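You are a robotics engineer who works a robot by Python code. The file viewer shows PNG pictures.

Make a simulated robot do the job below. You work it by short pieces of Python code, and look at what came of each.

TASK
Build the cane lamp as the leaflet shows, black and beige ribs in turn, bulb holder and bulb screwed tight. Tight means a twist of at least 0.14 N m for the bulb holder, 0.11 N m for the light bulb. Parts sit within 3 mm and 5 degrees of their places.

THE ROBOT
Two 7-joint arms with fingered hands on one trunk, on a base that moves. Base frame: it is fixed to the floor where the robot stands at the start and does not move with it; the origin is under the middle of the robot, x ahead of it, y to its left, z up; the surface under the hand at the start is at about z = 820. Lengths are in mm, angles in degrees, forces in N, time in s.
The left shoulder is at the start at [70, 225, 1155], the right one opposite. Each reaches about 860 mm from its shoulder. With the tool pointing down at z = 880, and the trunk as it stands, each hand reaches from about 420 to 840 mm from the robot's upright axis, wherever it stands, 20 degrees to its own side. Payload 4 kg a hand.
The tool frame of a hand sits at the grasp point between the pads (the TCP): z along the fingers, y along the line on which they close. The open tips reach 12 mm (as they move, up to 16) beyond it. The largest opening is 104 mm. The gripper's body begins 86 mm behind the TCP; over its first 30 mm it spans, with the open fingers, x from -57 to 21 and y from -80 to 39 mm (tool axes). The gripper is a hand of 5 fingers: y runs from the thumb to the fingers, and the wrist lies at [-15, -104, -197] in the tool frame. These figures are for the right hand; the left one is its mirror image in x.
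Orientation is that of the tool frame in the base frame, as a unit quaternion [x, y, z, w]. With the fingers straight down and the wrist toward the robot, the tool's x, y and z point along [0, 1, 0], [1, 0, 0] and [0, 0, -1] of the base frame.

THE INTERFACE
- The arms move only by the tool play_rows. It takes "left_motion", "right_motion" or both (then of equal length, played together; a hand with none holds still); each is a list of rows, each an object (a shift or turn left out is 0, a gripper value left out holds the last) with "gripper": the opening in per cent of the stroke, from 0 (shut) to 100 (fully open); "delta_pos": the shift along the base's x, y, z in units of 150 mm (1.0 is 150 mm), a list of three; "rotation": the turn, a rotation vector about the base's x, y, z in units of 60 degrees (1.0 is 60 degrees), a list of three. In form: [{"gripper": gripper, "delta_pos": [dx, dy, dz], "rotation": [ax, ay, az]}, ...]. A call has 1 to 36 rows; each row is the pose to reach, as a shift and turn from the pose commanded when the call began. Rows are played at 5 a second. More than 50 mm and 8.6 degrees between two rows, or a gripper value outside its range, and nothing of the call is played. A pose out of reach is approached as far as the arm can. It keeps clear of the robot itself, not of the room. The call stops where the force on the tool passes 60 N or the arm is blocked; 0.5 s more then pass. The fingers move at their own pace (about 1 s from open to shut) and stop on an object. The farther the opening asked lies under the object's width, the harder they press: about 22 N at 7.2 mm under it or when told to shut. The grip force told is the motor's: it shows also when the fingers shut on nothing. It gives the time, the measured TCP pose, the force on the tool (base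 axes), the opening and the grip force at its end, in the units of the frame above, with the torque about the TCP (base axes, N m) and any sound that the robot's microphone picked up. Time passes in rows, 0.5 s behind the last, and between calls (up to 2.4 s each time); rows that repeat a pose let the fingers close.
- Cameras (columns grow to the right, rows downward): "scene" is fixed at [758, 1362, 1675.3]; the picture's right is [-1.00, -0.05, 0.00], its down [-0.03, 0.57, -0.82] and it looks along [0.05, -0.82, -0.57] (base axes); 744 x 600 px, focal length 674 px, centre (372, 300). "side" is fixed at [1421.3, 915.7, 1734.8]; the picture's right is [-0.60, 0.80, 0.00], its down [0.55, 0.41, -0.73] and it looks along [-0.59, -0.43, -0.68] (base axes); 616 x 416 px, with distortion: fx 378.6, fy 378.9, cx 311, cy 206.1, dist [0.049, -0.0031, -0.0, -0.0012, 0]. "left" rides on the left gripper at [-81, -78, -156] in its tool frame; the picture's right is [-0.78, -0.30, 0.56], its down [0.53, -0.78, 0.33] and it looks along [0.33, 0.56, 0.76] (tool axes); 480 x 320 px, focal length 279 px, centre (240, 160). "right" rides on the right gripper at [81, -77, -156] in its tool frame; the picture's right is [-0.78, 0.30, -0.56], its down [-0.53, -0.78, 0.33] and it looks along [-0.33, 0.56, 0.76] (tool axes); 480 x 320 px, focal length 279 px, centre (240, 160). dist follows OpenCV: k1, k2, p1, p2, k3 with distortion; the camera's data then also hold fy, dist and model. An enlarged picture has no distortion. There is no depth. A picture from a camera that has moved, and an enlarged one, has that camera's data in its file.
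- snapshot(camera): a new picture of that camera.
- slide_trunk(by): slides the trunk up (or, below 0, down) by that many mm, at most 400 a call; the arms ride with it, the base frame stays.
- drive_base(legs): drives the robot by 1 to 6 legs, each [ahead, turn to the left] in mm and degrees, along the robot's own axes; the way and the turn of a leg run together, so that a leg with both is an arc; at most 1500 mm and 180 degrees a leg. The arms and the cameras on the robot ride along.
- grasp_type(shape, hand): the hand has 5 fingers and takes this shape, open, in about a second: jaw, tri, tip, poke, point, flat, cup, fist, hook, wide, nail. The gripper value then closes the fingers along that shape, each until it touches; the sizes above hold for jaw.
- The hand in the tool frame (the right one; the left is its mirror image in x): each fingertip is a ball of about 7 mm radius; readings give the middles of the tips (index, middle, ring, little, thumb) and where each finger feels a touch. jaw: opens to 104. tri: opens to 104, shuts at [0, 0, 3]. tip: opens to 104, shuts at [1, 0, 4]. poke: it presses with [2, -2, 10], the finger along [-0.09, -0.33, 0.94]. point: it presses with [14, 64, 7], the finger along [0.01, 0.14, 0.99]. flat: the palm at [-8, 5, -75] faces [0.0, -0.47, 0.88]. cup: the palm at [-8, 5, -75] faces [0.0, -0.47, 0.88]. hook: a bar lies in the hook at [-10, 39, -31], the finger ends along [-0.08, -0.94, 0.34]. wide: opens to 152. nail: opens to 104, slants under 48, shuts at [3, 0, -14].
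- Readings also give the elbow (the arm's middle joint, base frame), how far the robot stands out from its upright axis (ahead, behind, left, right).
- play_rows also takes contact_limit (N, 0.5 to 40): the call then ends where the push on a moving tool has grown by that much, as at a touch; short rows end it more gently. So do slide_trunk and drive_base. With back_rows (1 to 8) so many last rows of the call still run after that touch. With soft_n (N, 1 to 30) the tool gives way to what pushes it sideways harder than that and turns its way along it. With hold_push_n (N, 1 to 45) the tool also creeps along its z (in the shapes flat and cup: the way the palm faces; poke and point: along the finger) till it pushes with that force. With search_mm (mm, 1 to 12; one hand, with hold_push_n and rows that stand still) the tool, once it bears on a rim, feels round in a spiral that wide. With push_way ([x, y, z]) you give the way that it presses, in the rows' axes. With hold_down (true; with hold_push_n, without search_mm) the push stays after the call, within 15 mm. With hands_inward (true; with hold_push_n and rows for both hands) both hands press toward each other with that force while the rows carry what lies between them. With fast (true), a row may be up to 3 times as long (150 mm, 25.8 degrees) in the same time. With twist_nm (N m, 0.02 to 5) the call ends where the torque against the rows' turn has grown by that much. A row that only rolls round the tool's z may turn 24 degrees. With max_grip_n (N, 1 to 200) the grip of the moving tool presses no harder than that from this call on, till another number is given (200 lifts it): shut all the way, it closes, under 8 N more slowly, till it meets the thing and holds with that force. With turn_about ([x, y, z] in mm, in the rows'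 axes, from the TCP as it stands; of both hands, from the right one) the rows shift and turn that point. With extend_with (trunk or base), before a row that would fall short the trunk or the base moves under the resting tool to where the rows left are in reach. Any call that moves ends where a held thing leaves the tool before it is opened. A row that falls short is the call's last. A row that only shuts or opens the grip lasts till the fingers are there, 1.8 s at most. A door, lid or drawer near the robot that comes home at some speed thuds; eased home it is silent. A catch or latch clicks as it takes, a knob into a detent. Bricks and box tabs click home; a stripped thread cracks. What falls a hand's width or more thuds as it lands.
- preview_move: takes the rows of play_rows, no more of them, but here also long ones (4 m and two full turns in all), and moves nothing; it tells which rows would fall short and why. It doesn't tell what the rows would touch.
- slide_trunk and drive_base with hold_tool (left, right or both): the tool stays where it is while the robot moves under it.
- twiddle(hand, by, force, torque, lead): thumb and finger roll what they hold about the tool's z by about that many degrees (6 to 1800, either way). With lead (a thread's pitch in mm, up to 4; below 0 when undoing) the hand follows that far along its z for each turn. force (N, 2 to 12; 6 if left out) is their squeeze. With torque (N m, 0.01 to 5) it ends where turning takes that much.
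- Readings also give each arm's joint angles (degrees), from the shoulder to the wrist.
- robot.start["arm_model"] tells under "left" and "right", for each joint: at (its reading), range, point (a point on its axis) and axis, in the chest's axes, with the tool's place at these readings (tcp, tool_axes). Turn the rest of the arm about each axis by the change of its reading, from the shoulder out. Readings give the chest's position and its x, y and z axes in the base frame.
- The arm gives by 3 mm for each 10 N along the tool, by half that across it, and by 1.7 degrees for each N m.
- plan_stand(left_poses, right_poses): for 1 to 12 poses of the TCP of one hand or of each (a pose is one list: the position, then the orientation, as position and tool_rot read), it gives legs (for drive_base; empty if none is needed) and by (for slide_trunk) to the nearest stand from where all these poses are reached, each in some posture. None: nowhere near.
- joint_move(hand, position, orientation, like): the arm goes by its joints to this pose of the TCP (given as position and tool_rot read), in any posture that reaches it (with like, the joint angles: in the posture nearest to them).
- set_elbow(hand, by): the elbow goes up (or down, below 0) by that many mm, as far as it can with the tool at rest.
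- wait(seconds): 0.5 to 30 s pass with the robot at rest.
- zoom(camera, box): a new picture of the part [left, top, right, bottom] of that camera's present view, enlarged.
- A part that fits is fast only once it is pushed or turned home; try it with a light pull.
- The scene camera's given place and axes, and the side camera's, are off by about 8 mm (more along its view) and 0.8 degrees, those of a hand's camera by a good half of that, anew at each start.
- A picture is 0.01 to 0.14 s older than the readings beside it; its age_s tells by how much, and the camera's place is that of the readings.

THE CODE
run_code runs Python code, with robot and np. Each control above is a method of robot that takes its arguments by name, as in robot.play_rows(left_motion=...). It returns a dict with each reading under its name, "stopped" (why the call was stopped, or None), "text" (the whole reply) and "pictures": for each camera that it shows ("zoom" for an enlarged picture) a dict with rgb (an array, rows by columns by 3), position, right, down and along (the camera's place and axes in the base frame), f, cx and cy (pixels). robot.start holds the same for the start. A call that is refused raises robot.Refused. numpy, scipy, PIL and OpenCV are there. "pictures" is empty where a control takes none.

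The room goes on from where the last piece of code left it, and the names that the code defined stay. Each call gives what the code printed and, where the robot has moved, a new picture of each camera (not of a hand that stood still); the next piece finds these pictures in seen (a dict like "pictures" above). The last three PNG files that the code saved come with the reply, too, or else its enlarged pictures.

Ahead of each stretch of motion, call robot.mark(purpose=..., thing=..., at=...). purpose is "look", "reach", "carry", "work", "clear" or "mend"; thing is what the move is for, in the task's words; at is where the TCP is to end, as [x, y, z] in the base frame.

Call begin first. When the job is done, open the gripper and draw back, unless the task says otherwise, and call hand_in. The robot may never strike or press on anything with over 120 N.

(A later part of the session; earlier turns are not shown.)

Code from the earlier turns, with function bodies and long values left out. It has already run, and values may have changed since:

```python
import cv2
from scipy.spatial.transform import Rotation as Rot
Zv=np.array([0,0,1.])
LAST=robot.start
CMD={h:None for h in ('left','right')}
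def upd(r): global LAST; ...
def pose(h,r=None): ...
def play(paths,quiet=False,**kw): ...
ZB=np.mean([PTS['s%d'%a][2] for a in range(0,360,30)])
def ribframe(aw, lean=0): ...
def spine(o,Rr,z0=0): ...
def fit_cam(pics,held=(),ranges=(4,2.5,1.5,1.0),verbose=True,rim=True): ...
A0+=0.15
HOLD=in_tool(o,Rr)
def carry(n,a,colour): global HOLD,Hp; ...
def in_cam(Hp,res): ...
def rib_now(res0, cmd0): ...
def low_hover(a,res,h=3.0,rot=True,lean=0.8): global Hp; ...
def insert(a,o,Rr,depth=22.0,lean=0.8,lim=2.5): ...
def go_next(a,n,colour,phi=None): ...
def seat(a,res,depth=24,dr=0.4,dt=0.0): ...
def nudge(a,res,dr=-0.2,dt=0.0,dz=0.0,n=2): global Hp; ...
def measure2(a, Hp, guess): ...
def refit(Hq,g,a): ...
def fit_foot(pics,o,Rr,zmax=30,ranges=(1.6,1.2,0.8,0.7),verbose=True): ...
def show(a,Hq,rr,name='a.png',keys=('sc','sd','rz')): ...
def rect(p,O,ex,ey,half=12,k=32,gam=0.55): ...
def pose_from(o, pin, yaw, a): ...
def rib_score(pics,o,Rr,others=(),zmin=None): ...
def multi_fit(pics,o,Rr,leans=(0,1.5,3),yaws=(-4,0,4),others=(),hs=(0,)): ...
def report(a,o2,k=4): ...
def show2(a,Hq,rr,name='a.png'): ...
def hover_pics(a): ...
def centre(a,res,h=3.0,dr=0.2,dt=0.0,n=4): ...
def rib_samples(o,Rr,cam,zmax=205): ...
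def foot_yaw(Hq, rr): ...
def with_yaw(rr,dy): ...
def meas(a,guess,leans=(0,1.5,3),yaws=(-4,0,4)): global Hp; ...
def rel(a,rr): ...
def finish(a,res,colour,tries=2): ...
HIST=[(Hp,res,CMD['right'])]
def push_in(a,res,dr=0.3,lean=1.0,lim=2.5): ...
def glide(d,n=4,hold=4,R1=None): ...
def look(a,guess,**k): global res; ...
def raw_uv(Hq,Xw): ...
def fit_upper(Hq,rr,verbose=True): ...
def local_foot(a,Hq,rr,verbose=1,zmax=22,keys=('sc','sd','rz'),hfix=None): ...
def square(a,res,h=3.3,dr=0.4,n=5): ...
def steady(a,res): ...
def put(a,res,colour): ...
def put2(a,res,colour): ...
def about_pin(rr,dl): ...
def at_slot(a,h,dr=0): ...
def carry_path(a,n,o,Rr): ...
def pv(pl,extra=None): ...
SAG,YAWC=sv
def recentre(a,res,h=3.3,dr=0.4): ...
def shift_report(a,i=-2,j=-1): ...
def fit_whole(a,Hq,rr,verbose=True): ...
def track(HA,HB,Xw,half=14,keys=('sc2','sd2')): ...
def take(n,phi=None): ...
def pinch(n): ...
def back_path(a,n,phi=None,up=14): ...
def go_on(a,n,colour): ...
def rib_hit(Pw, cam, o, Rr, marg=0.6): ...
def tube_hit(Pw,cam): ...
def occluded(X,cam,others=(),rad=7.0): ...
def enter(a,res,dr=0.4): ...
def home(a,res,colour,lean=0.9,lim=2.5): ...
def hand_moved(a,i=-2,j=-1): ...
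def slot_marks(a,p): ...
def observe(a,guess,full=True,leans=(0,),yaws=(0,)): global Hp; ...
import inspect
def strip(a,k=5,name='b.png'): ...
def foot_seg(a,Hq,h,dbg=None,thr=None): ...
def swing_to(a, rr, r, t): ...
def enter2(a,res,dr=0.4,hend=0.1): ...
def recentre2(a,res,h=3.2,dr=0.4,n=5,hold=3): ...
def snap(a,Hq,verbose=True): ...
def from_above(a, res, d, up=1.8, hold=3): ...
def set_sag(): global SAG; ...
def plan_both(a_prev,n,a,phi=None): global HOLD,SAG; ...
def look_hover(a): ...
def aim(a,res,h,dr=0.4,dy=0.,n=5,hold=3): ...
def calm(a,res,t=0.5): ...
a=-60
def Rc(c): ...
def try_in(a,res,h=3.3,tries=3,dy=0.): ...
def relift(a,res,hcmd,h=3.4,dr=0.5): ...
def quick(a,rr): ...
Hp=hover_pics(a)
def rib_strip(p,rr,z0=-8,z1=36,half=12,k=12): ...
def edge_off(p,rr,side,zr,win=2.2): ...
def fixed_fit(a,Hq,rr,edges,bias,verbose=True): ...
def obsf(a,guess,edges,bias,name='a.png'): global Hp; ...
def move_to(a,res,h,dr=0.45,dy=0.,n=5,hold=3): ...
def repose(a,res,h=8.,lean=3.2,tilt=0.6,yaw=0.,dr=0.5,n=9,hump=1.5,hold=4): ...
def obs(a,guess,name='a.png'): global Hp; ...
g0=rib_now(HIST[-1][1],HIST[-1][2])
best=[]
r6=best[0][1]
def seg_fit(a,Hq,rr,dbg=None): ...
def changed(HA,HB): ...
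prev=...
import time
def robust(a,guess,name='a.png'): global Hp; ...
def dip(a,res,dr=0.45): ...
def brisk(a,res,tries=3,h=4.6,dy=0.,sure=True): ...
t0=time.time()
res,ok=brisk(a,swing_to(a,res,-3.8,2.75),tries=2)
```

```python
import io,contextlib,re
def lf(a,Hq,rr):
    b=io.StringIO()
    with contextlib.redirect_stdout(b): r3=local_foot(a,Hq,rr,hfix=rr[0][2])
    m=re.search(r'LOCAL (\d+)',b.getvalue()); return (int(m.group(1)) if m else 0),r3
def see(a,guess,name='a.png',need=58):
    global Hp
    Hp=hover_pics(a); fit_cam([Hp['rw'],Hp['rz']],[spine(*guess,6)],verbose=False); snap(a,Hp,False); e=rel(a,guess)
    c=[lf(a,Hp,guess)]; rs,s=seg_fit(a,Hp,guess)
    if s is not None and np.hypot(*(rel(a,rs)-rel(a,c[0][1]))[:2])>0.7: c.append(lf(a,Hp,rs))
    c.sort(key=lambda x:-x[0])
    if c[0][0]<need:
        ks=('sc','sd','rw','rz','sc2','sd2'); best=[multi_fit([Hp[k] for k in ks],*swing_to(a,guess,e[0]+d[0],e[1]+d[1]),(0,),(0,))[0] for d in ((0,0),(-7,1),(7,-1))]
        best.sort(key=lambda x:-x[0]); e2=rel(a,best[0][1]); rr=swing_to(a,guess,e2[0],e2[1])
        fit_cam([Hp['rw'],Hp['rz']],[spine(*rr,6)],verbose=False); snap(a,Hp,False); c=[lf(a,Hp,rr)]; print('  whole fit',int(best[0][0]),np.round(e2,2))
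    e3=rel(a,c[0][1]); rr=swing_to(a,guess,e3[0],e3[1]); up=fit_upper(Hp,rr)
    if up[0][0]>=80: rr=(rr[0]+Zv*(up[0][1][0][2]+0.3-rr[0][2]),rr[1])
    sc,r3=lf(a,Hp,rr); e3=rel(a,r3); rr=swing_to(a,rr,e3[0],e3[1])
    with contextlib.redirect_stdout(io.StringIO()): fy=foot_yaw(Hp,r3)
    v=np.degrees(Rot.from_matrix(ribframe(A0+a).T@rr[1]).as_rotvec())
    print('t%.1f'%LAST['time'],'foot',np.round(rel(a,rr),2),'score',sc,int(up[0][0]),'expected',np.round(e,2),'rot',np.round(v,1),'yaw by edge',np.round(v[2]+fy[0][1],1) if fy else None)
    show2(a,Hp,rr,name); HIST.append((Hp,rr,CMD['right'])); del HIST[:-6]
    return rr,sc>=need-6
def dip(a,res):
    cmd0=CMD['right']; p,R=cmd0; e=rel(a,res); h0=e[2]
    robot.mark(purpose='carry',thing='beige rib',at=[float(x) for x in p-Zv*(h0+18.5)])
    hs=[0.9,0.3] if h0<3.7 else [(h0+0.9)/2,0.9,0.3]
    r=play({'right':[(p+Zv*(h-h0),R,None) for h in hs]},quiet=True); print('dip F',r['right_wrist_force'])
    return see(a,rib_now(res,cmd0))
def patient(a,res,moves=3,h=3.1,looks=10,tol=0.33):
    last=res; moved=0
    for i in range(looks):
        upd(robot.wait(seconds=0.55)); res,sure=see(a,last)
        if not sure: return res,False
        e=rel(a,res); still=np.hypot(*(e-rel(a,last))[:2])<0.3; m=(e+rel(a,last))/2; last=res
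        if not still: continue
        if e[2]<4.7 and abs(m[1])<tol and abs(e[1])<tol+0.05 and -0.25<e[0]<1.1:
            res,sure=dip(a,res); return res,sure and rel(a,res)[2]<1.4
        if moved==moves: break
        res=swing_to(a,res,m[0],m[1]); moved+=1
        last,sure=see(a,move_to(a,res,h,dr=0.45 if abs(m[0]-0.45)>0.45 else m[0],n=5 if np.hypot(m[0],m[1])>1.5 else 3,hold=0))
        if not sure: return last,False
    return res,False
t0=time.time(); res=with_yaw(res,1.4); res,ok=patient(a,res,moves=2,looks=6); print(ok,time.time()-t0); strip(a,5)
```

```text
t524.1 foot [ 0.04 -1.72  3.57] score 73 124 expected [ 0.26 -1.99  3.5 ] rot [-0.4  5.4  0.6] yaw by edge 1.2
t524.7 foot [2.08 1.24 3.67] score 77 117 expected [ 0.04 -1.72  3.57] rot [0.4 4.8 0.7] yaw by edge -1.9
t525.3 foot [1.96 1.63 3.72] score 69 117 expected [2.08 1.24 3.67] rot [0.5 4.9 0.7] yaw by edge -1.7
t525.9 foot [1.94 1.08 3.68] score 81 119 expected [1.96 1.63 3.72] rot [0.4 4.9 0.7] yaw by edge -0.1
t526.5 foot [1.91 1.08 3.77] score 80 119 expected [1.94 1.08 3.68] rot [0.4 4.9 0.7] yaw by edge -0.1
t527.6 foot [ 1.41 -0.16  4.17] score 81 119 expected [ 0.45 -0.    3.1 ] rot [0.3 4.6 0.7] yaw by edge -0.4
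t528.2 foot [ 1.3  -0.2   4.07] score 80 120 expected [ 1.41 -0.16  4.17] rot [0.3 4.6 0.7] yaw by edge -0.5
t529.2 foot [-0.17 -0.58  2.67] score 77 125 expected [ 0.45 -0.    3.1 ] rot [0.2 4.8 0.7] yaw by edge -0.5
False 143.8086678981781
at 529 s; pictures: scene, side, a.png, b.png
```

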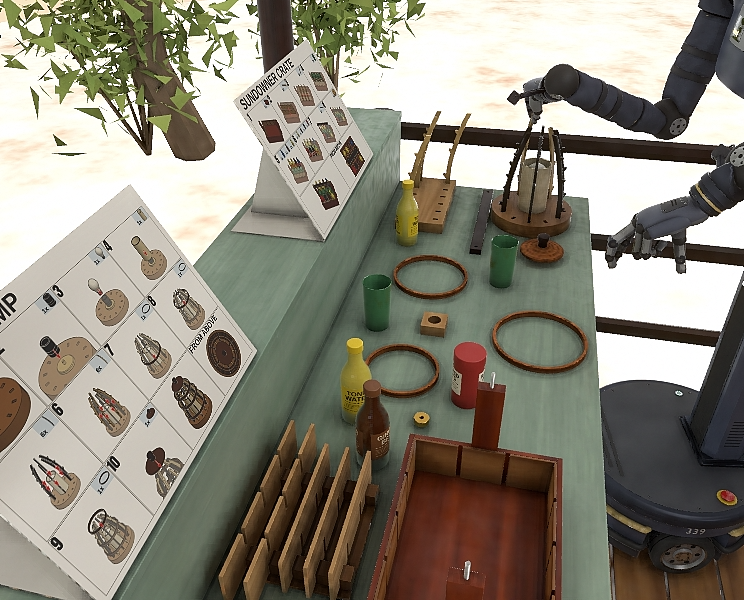

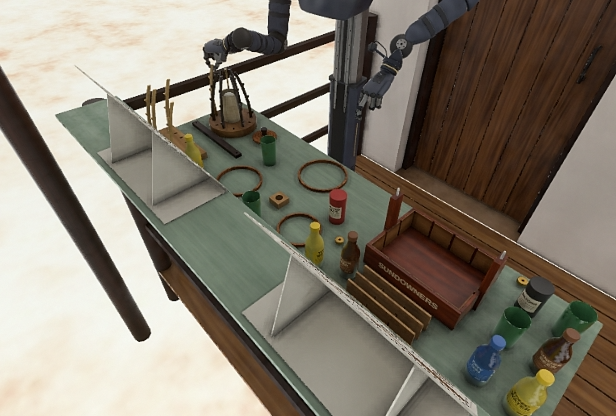

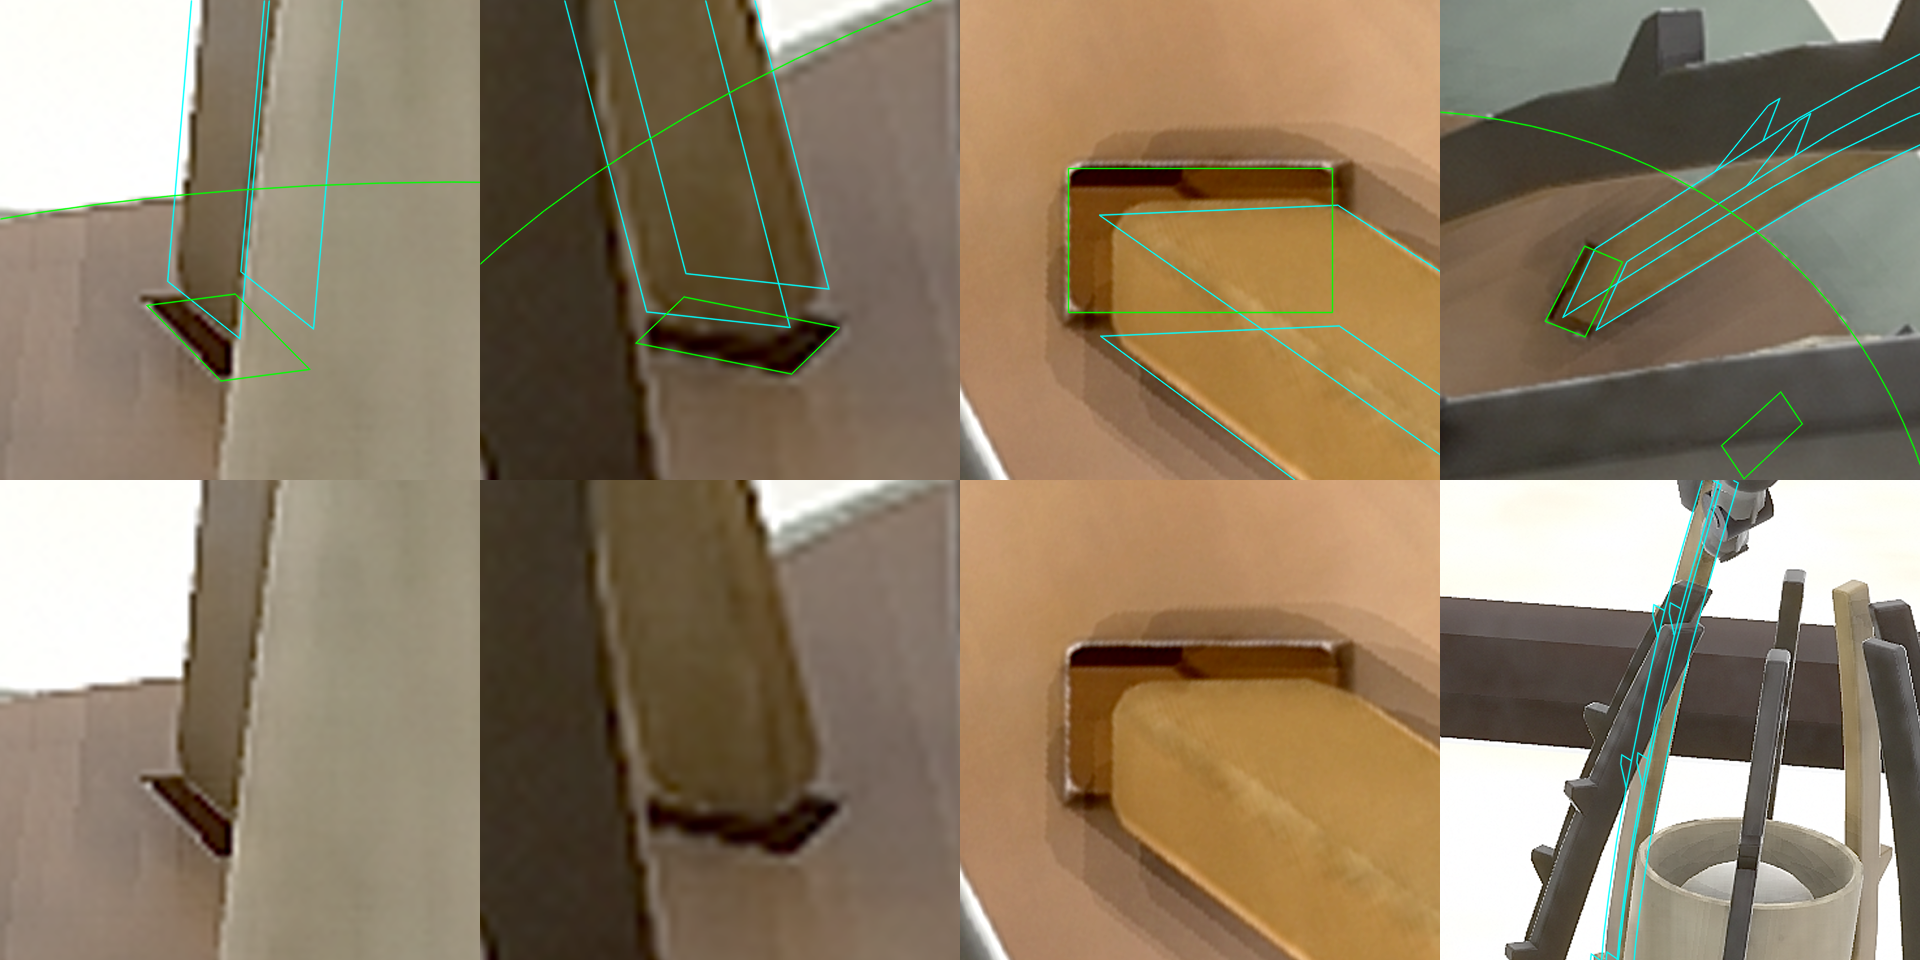

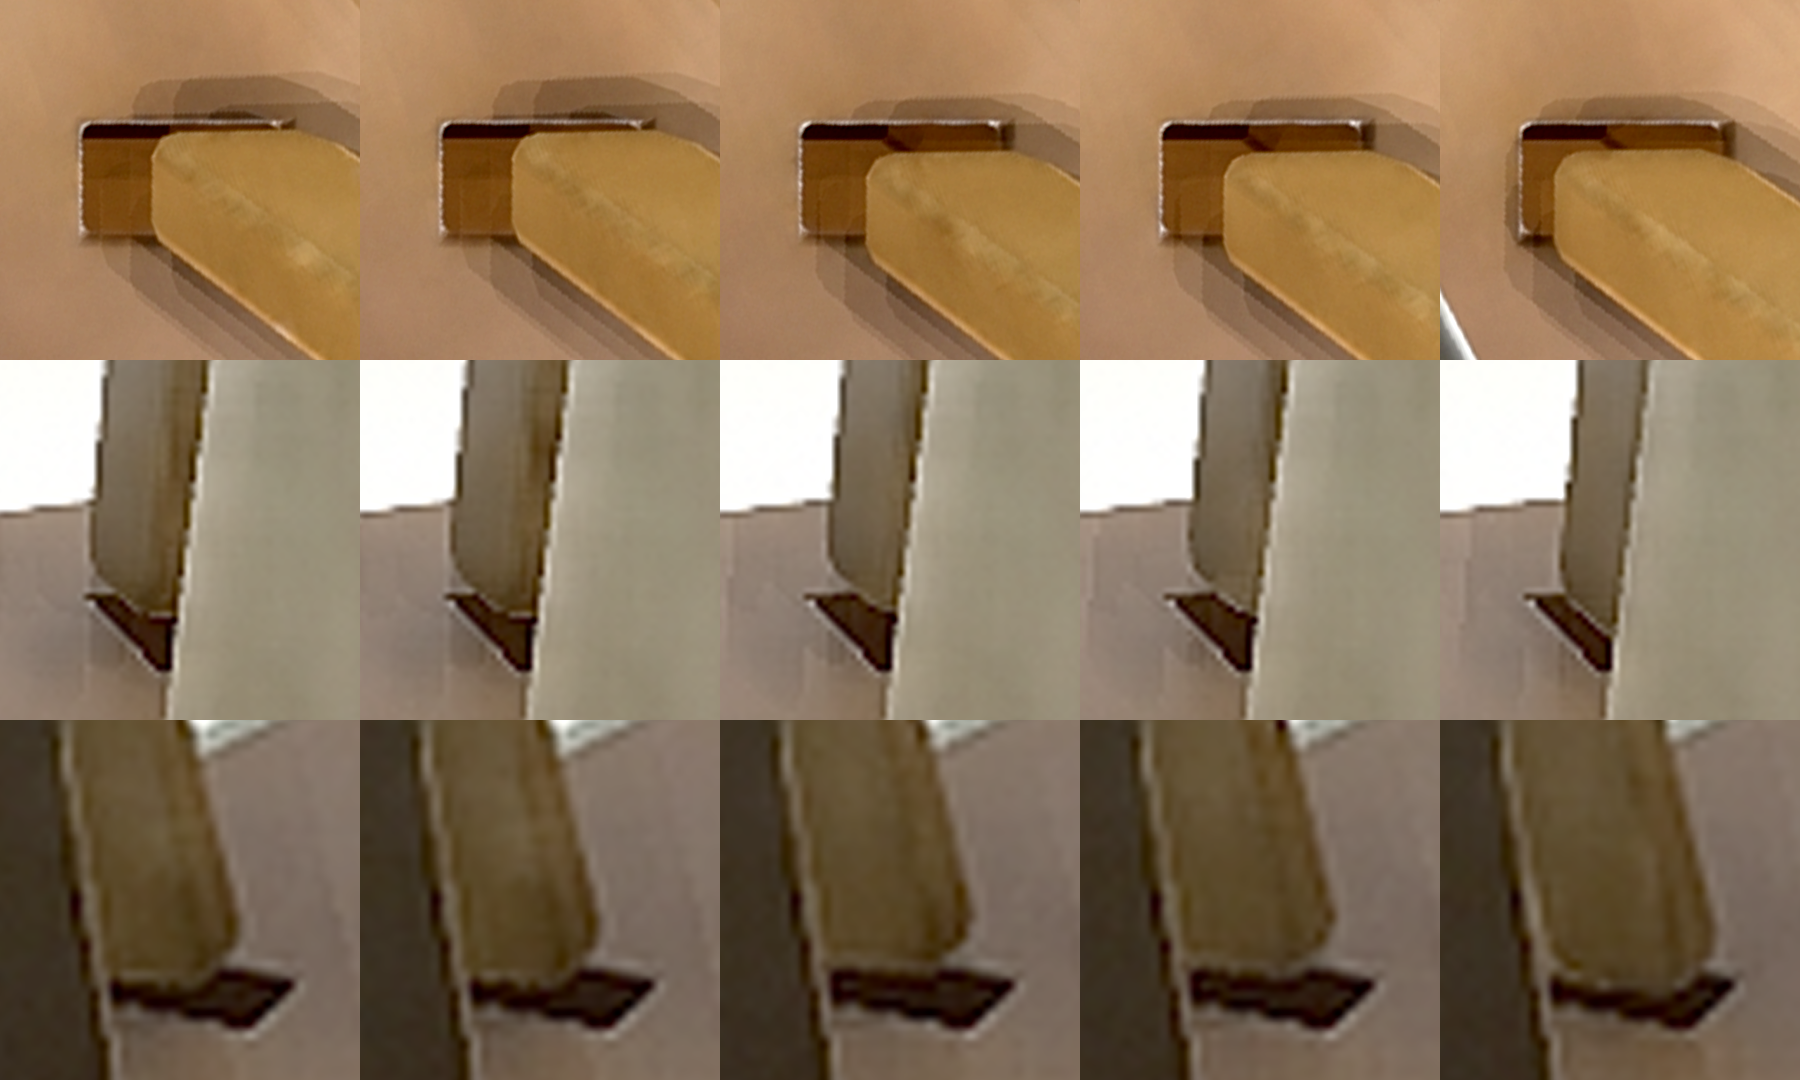

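```python
def dip(a,res):
    cmd0=CMD['right']; p,R=cmd0; e=rel(a,res); h0=e[2]; d=ribframe(A0+a)@np.array([np.clip(e[0],0.2,0.7)-e[0],-e[1],0])
    robot.mark(purpose='carry',thing='beige rib',at=[float(x) for x in p-Zv*(h0+18.5)])
    st=[(1,0.9),(1,0.3)]
    if np.linalg.norm(d)>0.25 or h0>3.7: st=[(0.7,h0-0.35*(h0-2.6)),(1,min(h0-0.1,2.6))]+st
    r=play({'right':[(p+d*u+Zv*(h-h0),R,None) for u,h in st]},quiet=True); print('dip F',r['right_wrist_force'])
    return see(a,rib_now(res,cmd0))
def patient(a,res,moves=3,h=3.1,looks=10,tol=0.75):
    last=res; moved=0
    for i in range(looks):
        upd(robot.wait(seconds=0.55)); res,sure=see(a,last)
        if not sure: return res,False
        e=rel(a,res); still=np.hypot(*(e-rel(a,last))[:2])<0.45; m=(e+rel(a,last))/2; last=res
        if not still: continue
        res=swing_to(a,res,e[0],m[1])
        if 2.3<e[2]<4.7 and abs(m[1])<tol and -0.7<e[0]<1.6:
            res,sure=dip(a,res); return res,sure and rel(a,res)[2]<1.4
        if moved==moves: break
        moved+=1
        last,sure=see(a,move_to(a,res,h,dr=0.45 if abs(m[0]-0.45)>0.45 else m[0],n=5 if np.hypot(m[0],m[1])>1.5 else 3,hold=0))
        if not sure: return last,False
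    return last,False
res=HIST[-1][1]; res,ok=patient(a,res,moves=2,looks=6); print(ok); strip(a,5)
```

```text
t529.8 foot [-0.41 -0.05  2.58] score 79 120 expected [-0.17 -0.58  2.67] rot [0.3 4.9 0.7] yaw by edge -2.5
t530.4 foot [-0.49 -0.22  2.52] score 79 123 expected [-0.41 -0.05  2.58] rot [0.3 4.9 0.7] yaw by edge -4.0
dip F [-0.7, -0.5, 0.9]
  whole fit 287 [ 0.65 -0.34  0.2 ]
t531.5 foot [ 0.53 -0.06  0.54] score 57 114 expected [ 0.2 -0.   0.3] rot [0.3 4.8 0.7] yaw by edge 4.3
True
at 532 s; pictures: scene, side, a.png, b.png
```

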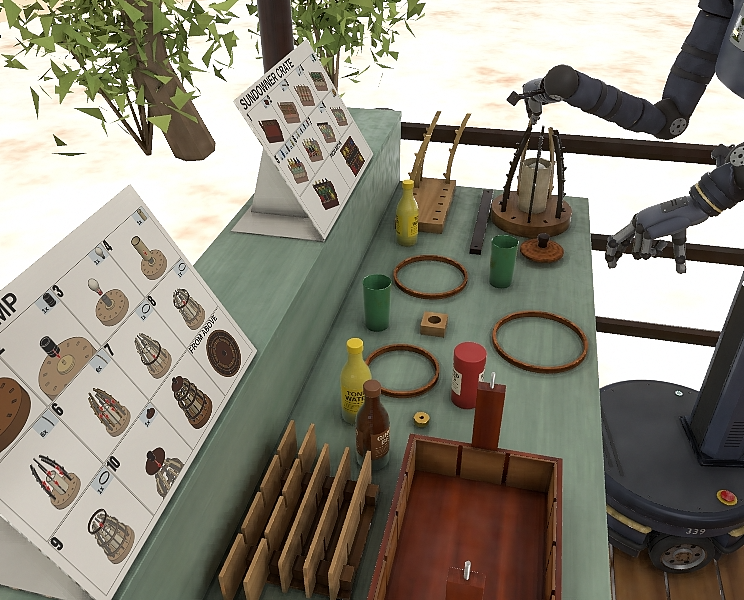

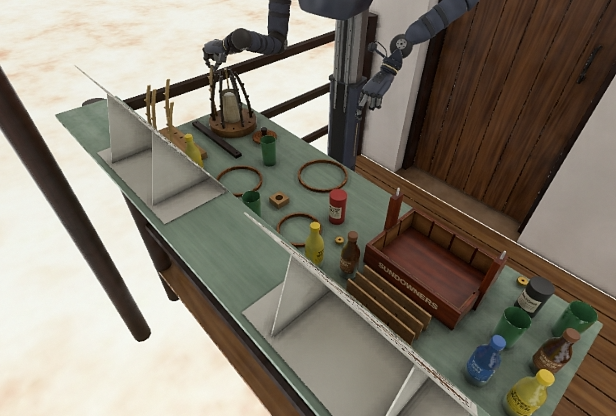

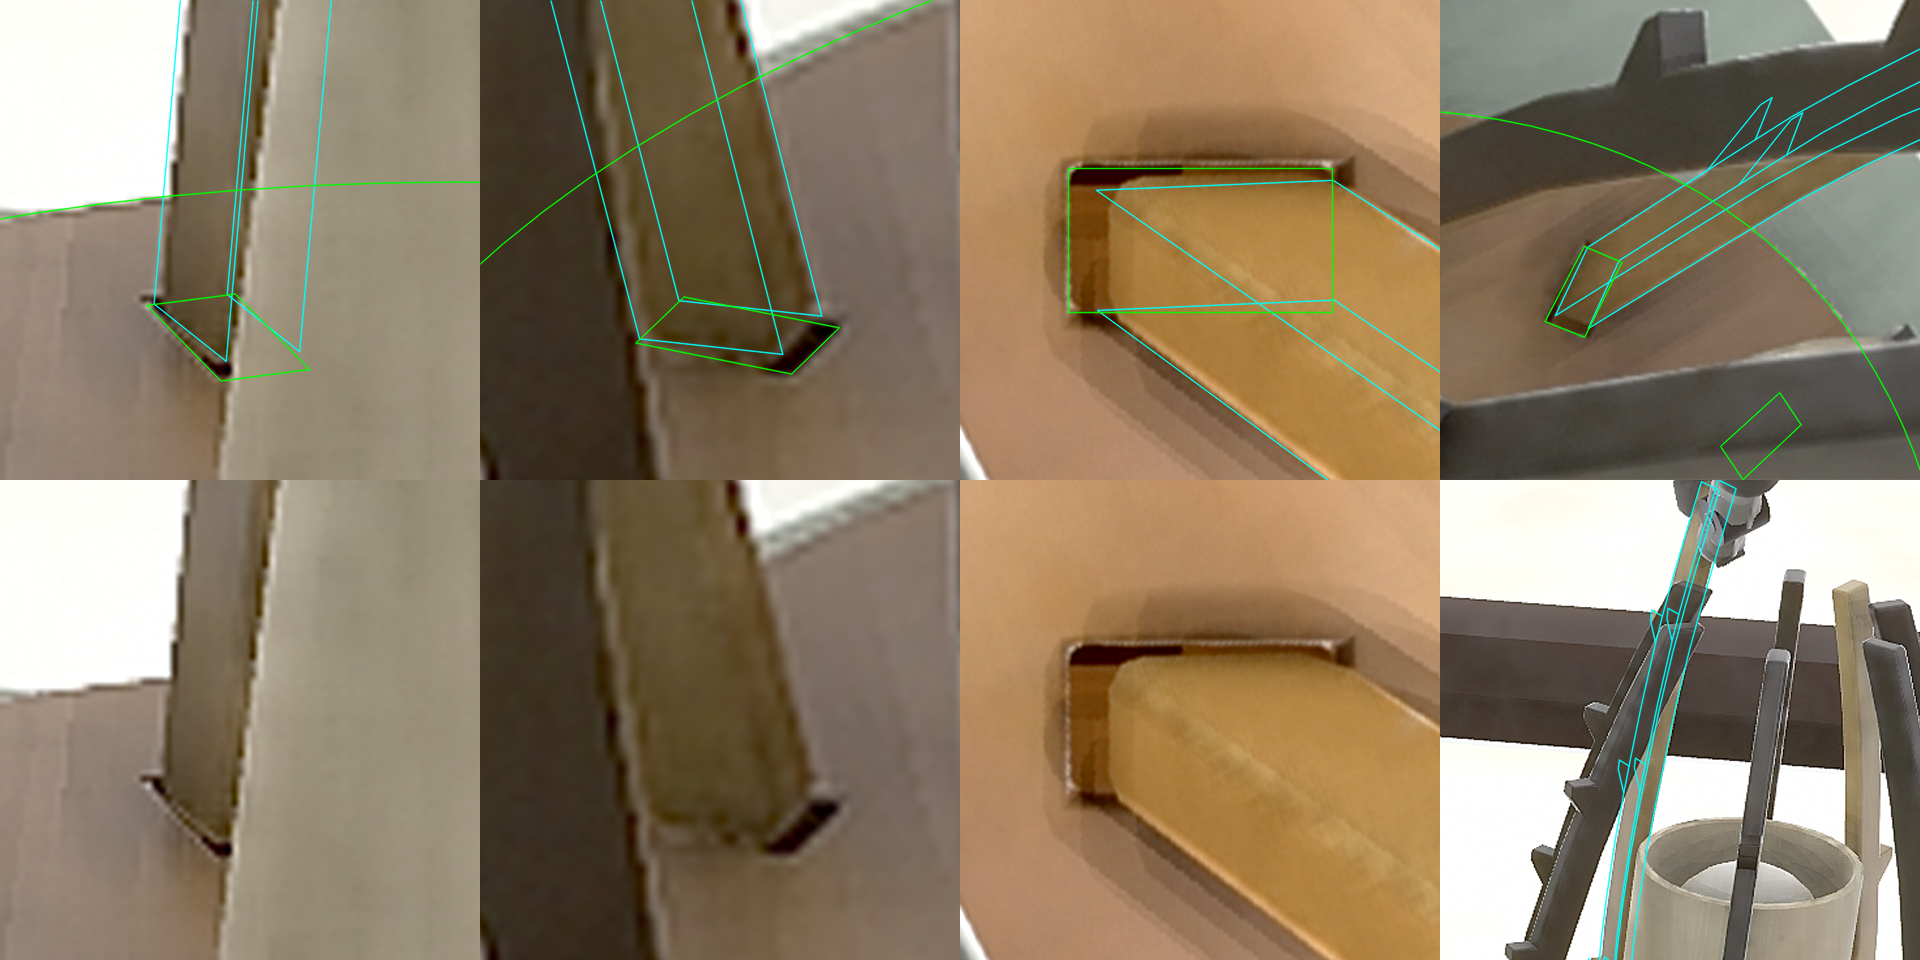

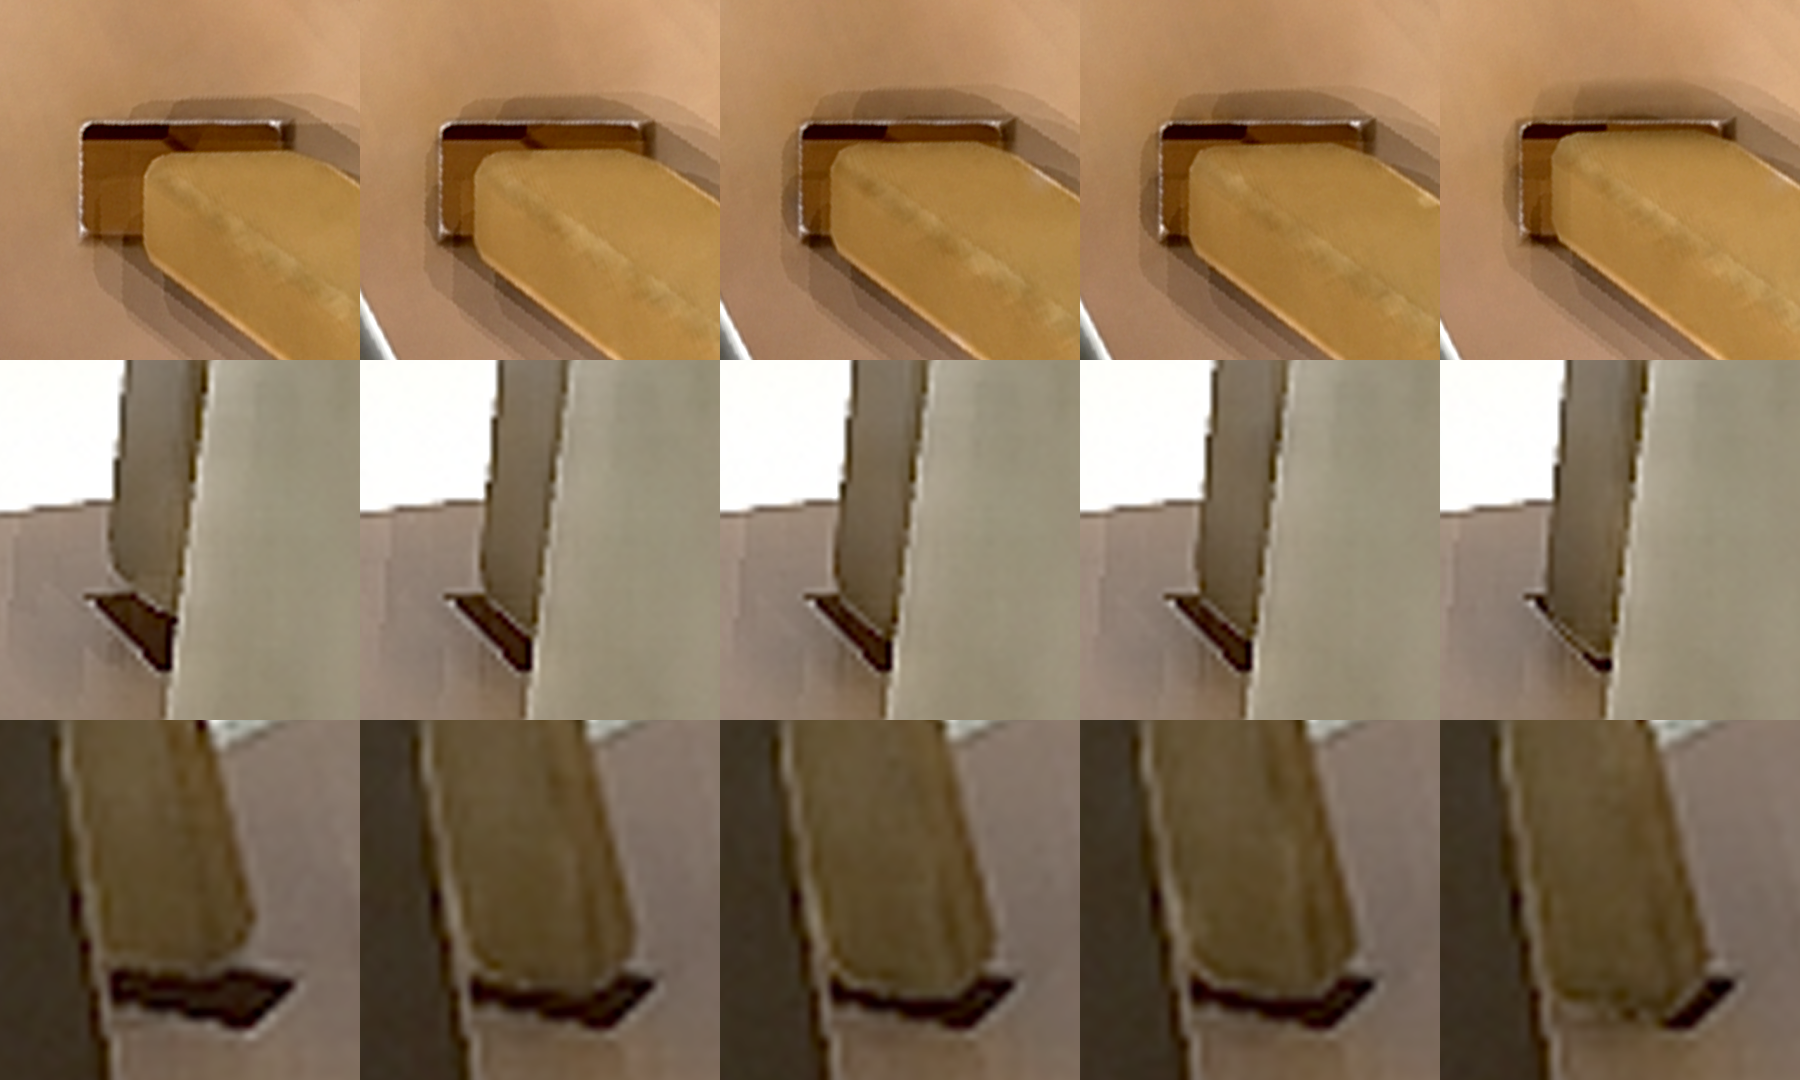

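```python
ok=home(a,with_yaw(res,-0.7),'beige'); print(ok)
```

```text
STOPPED: stopped in row 14 (right hand): the force on the tool changed by as much as was asked; the commanded pose now lies on the row's line, as far along as the tool got
t534.8 right [ 441.2 -284.3 1054.8] err [0. 0. 0.] [0. 0. 0.] F [-0.4, 1.0, 0.7] M [0.0, 0.0, 0.03] w 5.0 gf 5.8 q [   9   -1  -21   99  -68 -112   66] elb [ 137 -207 1106]
    right_touch: [[2.3, 7.1, 3.8], -, -, -, [0.9, -6.1, 3.3]]
    right joints allow a turn about the tool's z of: [20.0, -310.0]
    stopped in row 14 (right hand): the force on the tool changed by as much as was asked; the commanded pose now lies on the row's line, as far along as the tool got
foot height by the readings -19.2
True
at 535 s; pictures: scene, right, side, b.png
```

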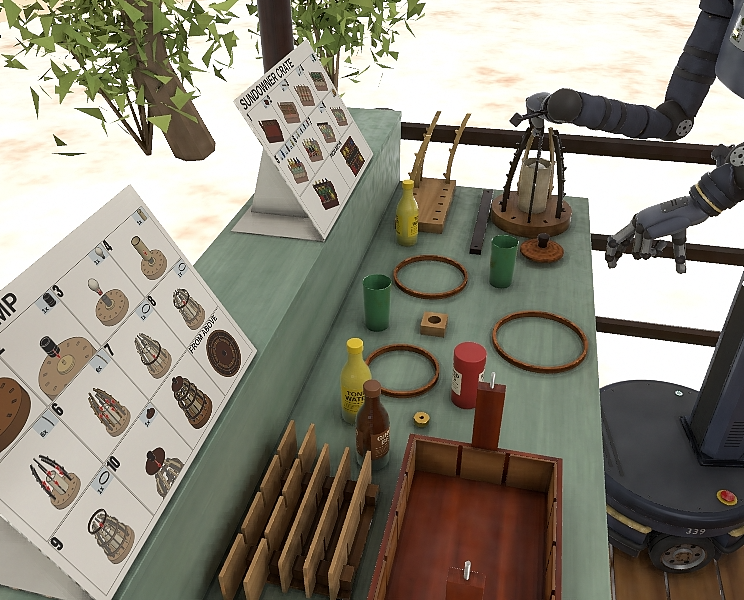

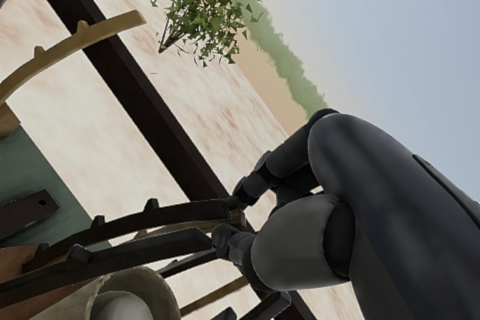

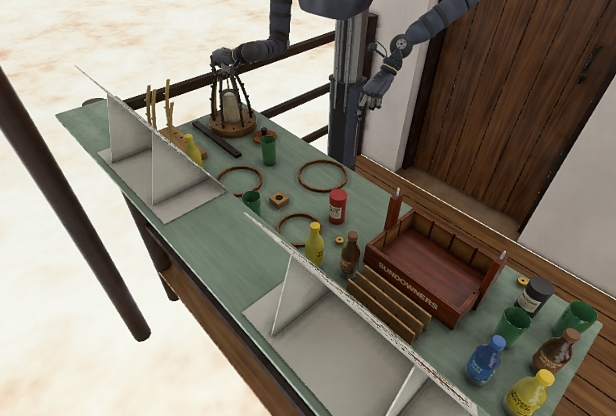

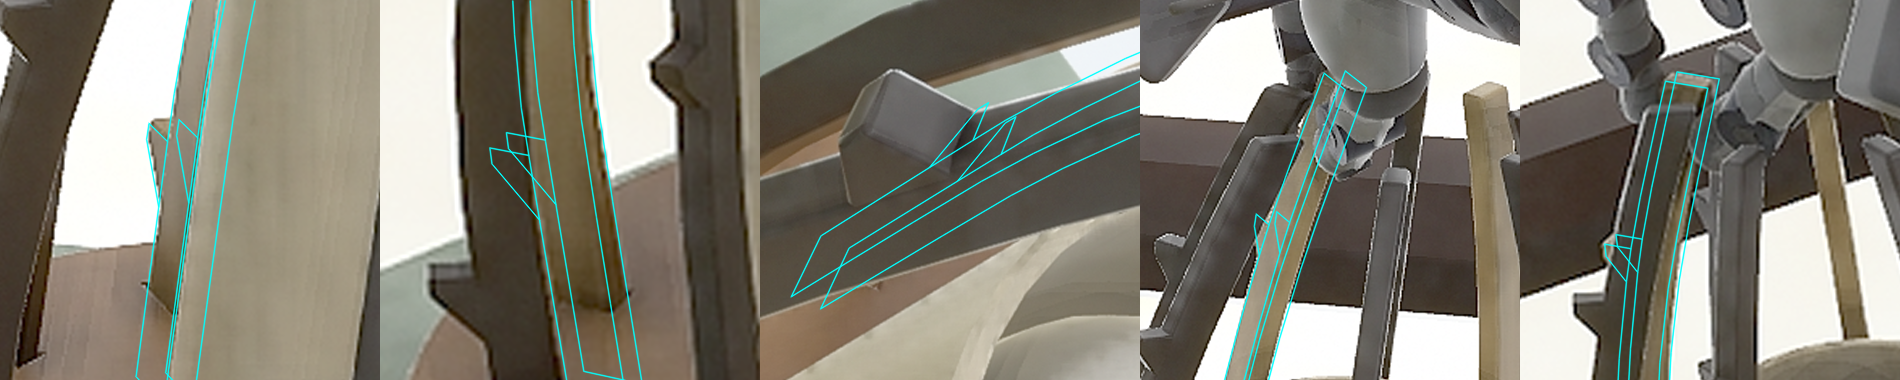

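```python
GRIPN=4.5
exec(inspect.getsource(pinch).replace('max_grip_n=6','max_grip_n=GRIPN'))
print(plan_both(-60,'N5',0)[:2],plan_both(-60,'N5',0)[2].split('\n')[0])
ok=go_next(-60,'N5','beige'); print(ok, LAST['right_grasp_force'])
```

```text
(15, (np.float64(36.61923442749773), np.float64(44.07925810440641))) every row is in reach
t539.7 right [ 587.6 -394.5 1077.8] err [-0.99  0.13 -0.62] [-0.04  0.05  0.14] F [0.6, -0.2, -0.4] M [-0.05, -0.03, 0.02] w 31.8 gf 0.0 q [  5  34 -10 104 -12 -52  38] elb [ 114 -408 1158]
    right joints allow a turn about the tool's z of: [210.0, -250.0]
N5 cam [-4.74 -1.48  2.87 -0.23  0.57  0.38] | pinch point off by (radial,tang,z) [-0.49  2.26  1.05] [-0.04  1.71  1.08 -0.12 -0.04 -0.21]
true-cmd [ 1.62 -0.3  -1.72] reading-cmd [-0.99  0.13 -0.62]
rib pinch point in true tool [ 1.48 -1.29  2.21] sideways error 1.30 reading says 2.60
touch [[0.8, 6.4, 4.9], None, None, None, [0.0, -5.9, 2.4]] w 6.4
yc 0.25 sag -0.019999999999999997
True 3.9
at 543 s; pictures: scene, right, side, b.png, c.png
```

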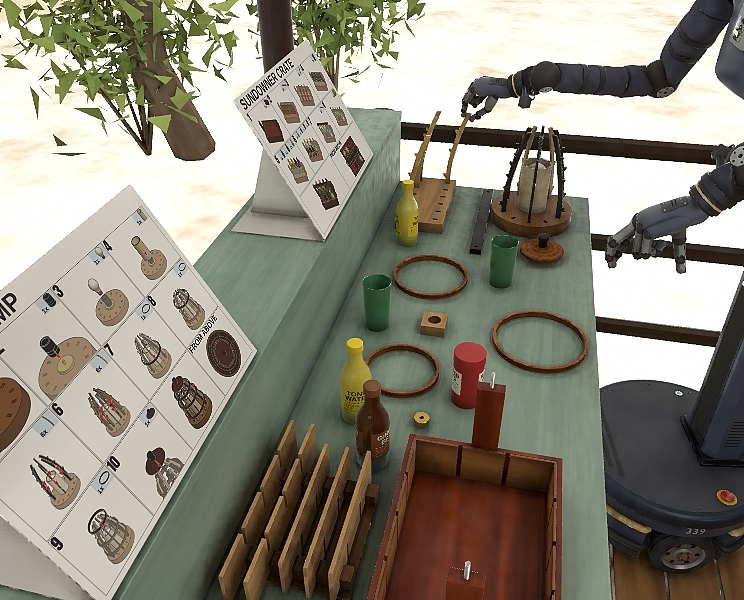

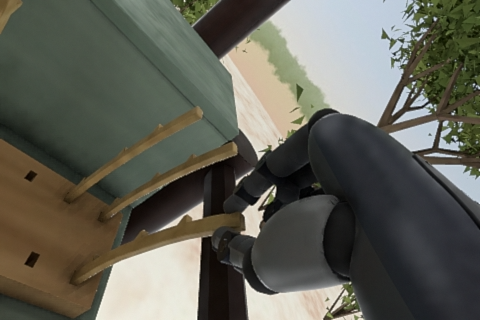

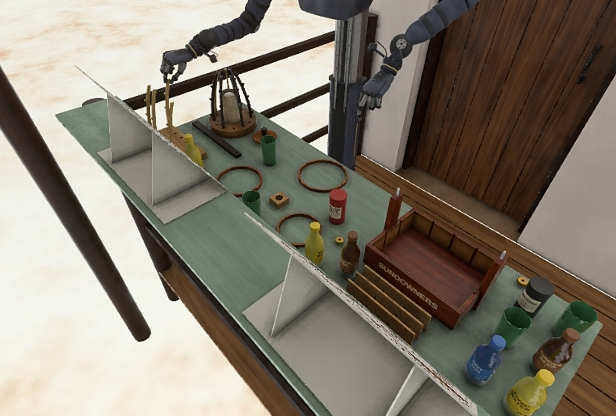

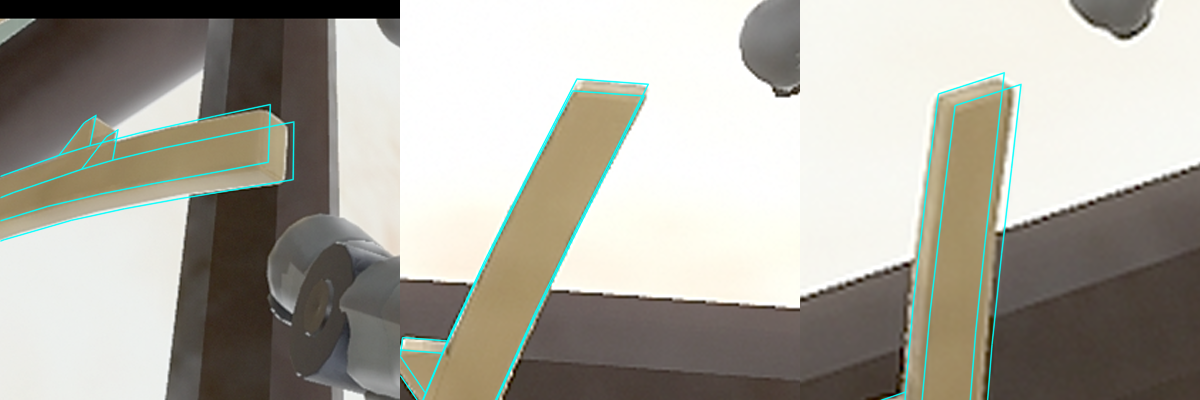

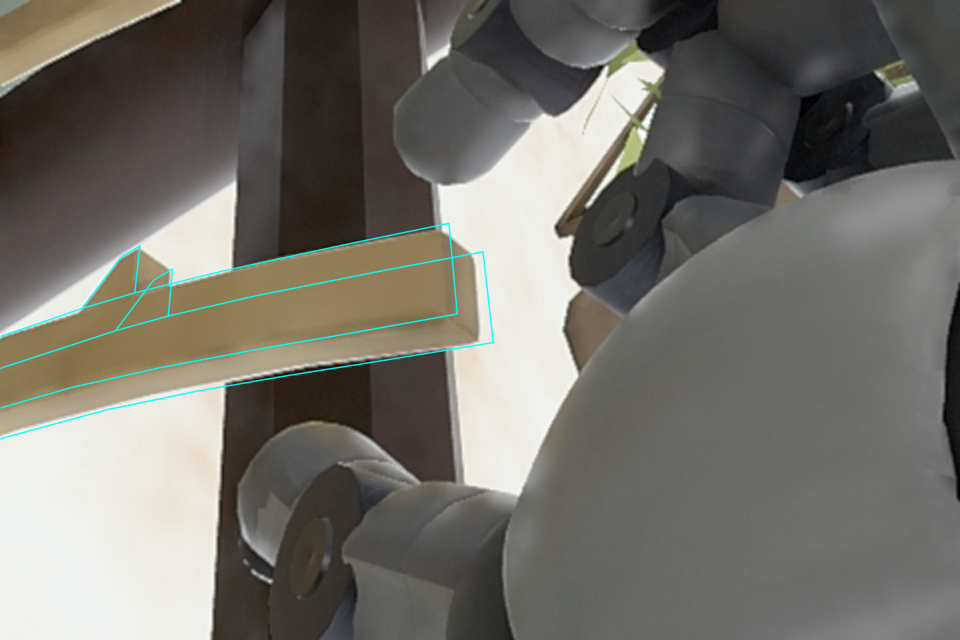

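```python
HOV=6.0; YAWC=-0.3
def look_hover(a):
    upd(robot.wait(seconds=0.75))
    p,R=pose('right'); return observe(a,about_pin((p+R@HOLD[0],R@HOLD[1]),SAG),leans=(0,1.3,2.6,-1.3,-2.6),yaws=(-1,2))
a=0; res=carry('N5',a,'beige'); print(LAST['right_joint angles'])
```

```text
rows 19 gaps (np.float64(36.39303882763095), np.float64(43.601053314665094))
t546.9 right [ 483.1 -263.6 1081.9] err [-1.3  -1.72 -0.46] [0.16 0.09 0.24] F [-0.7, -0.8, 0.6] M [0.0, -0.02, 0.03] w 5.3 gf 4.0 q [ -3  23 -21 126 -28 -75  39] elb [  70 -346 1122]
    right_touch: [[0.4, 7.0, 4.6], -, -, -, [0.2, -5.5, 4.7]]
    right joints allow a turn about the tool's z of: [60.0, -290.0]
base [ 428.79 -250.02  853.32] -12.441270664530286 moved [ 0.04 -0.03  0.  ] res 0.13 [53, 62]
cam [-0.22  0.07  0.01 -0.01 -0.04  0.01] res 0.03 [15, 11]
snap [-0.1  -0.12] [45. 99. 25.]
450 [ 0.43 -0.26  2.46] [0.66 3.91 2.56]
upper [(248, 2.04), (241, 2.12), (238, 2.14)] expected 5.38
LOCAL 71 [ 0.53 -0.2   2.42] ['scene n9 0.25', 'side n10 -0.10', 'right n26 -0.01'] | others [-0.2, -0.2, -0.22]
foot edges (shift,yaw,weight): [(-0.0, -2.9, 25.0), (0.14, -2.5, 25.0)]
rot [1.   3.93 0.08]
[-3.2, 23.0, -21.3, 125.5, -27.9, -75.3, 39.3]
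at 548 s; pictures: scene, right, side, a.png
```

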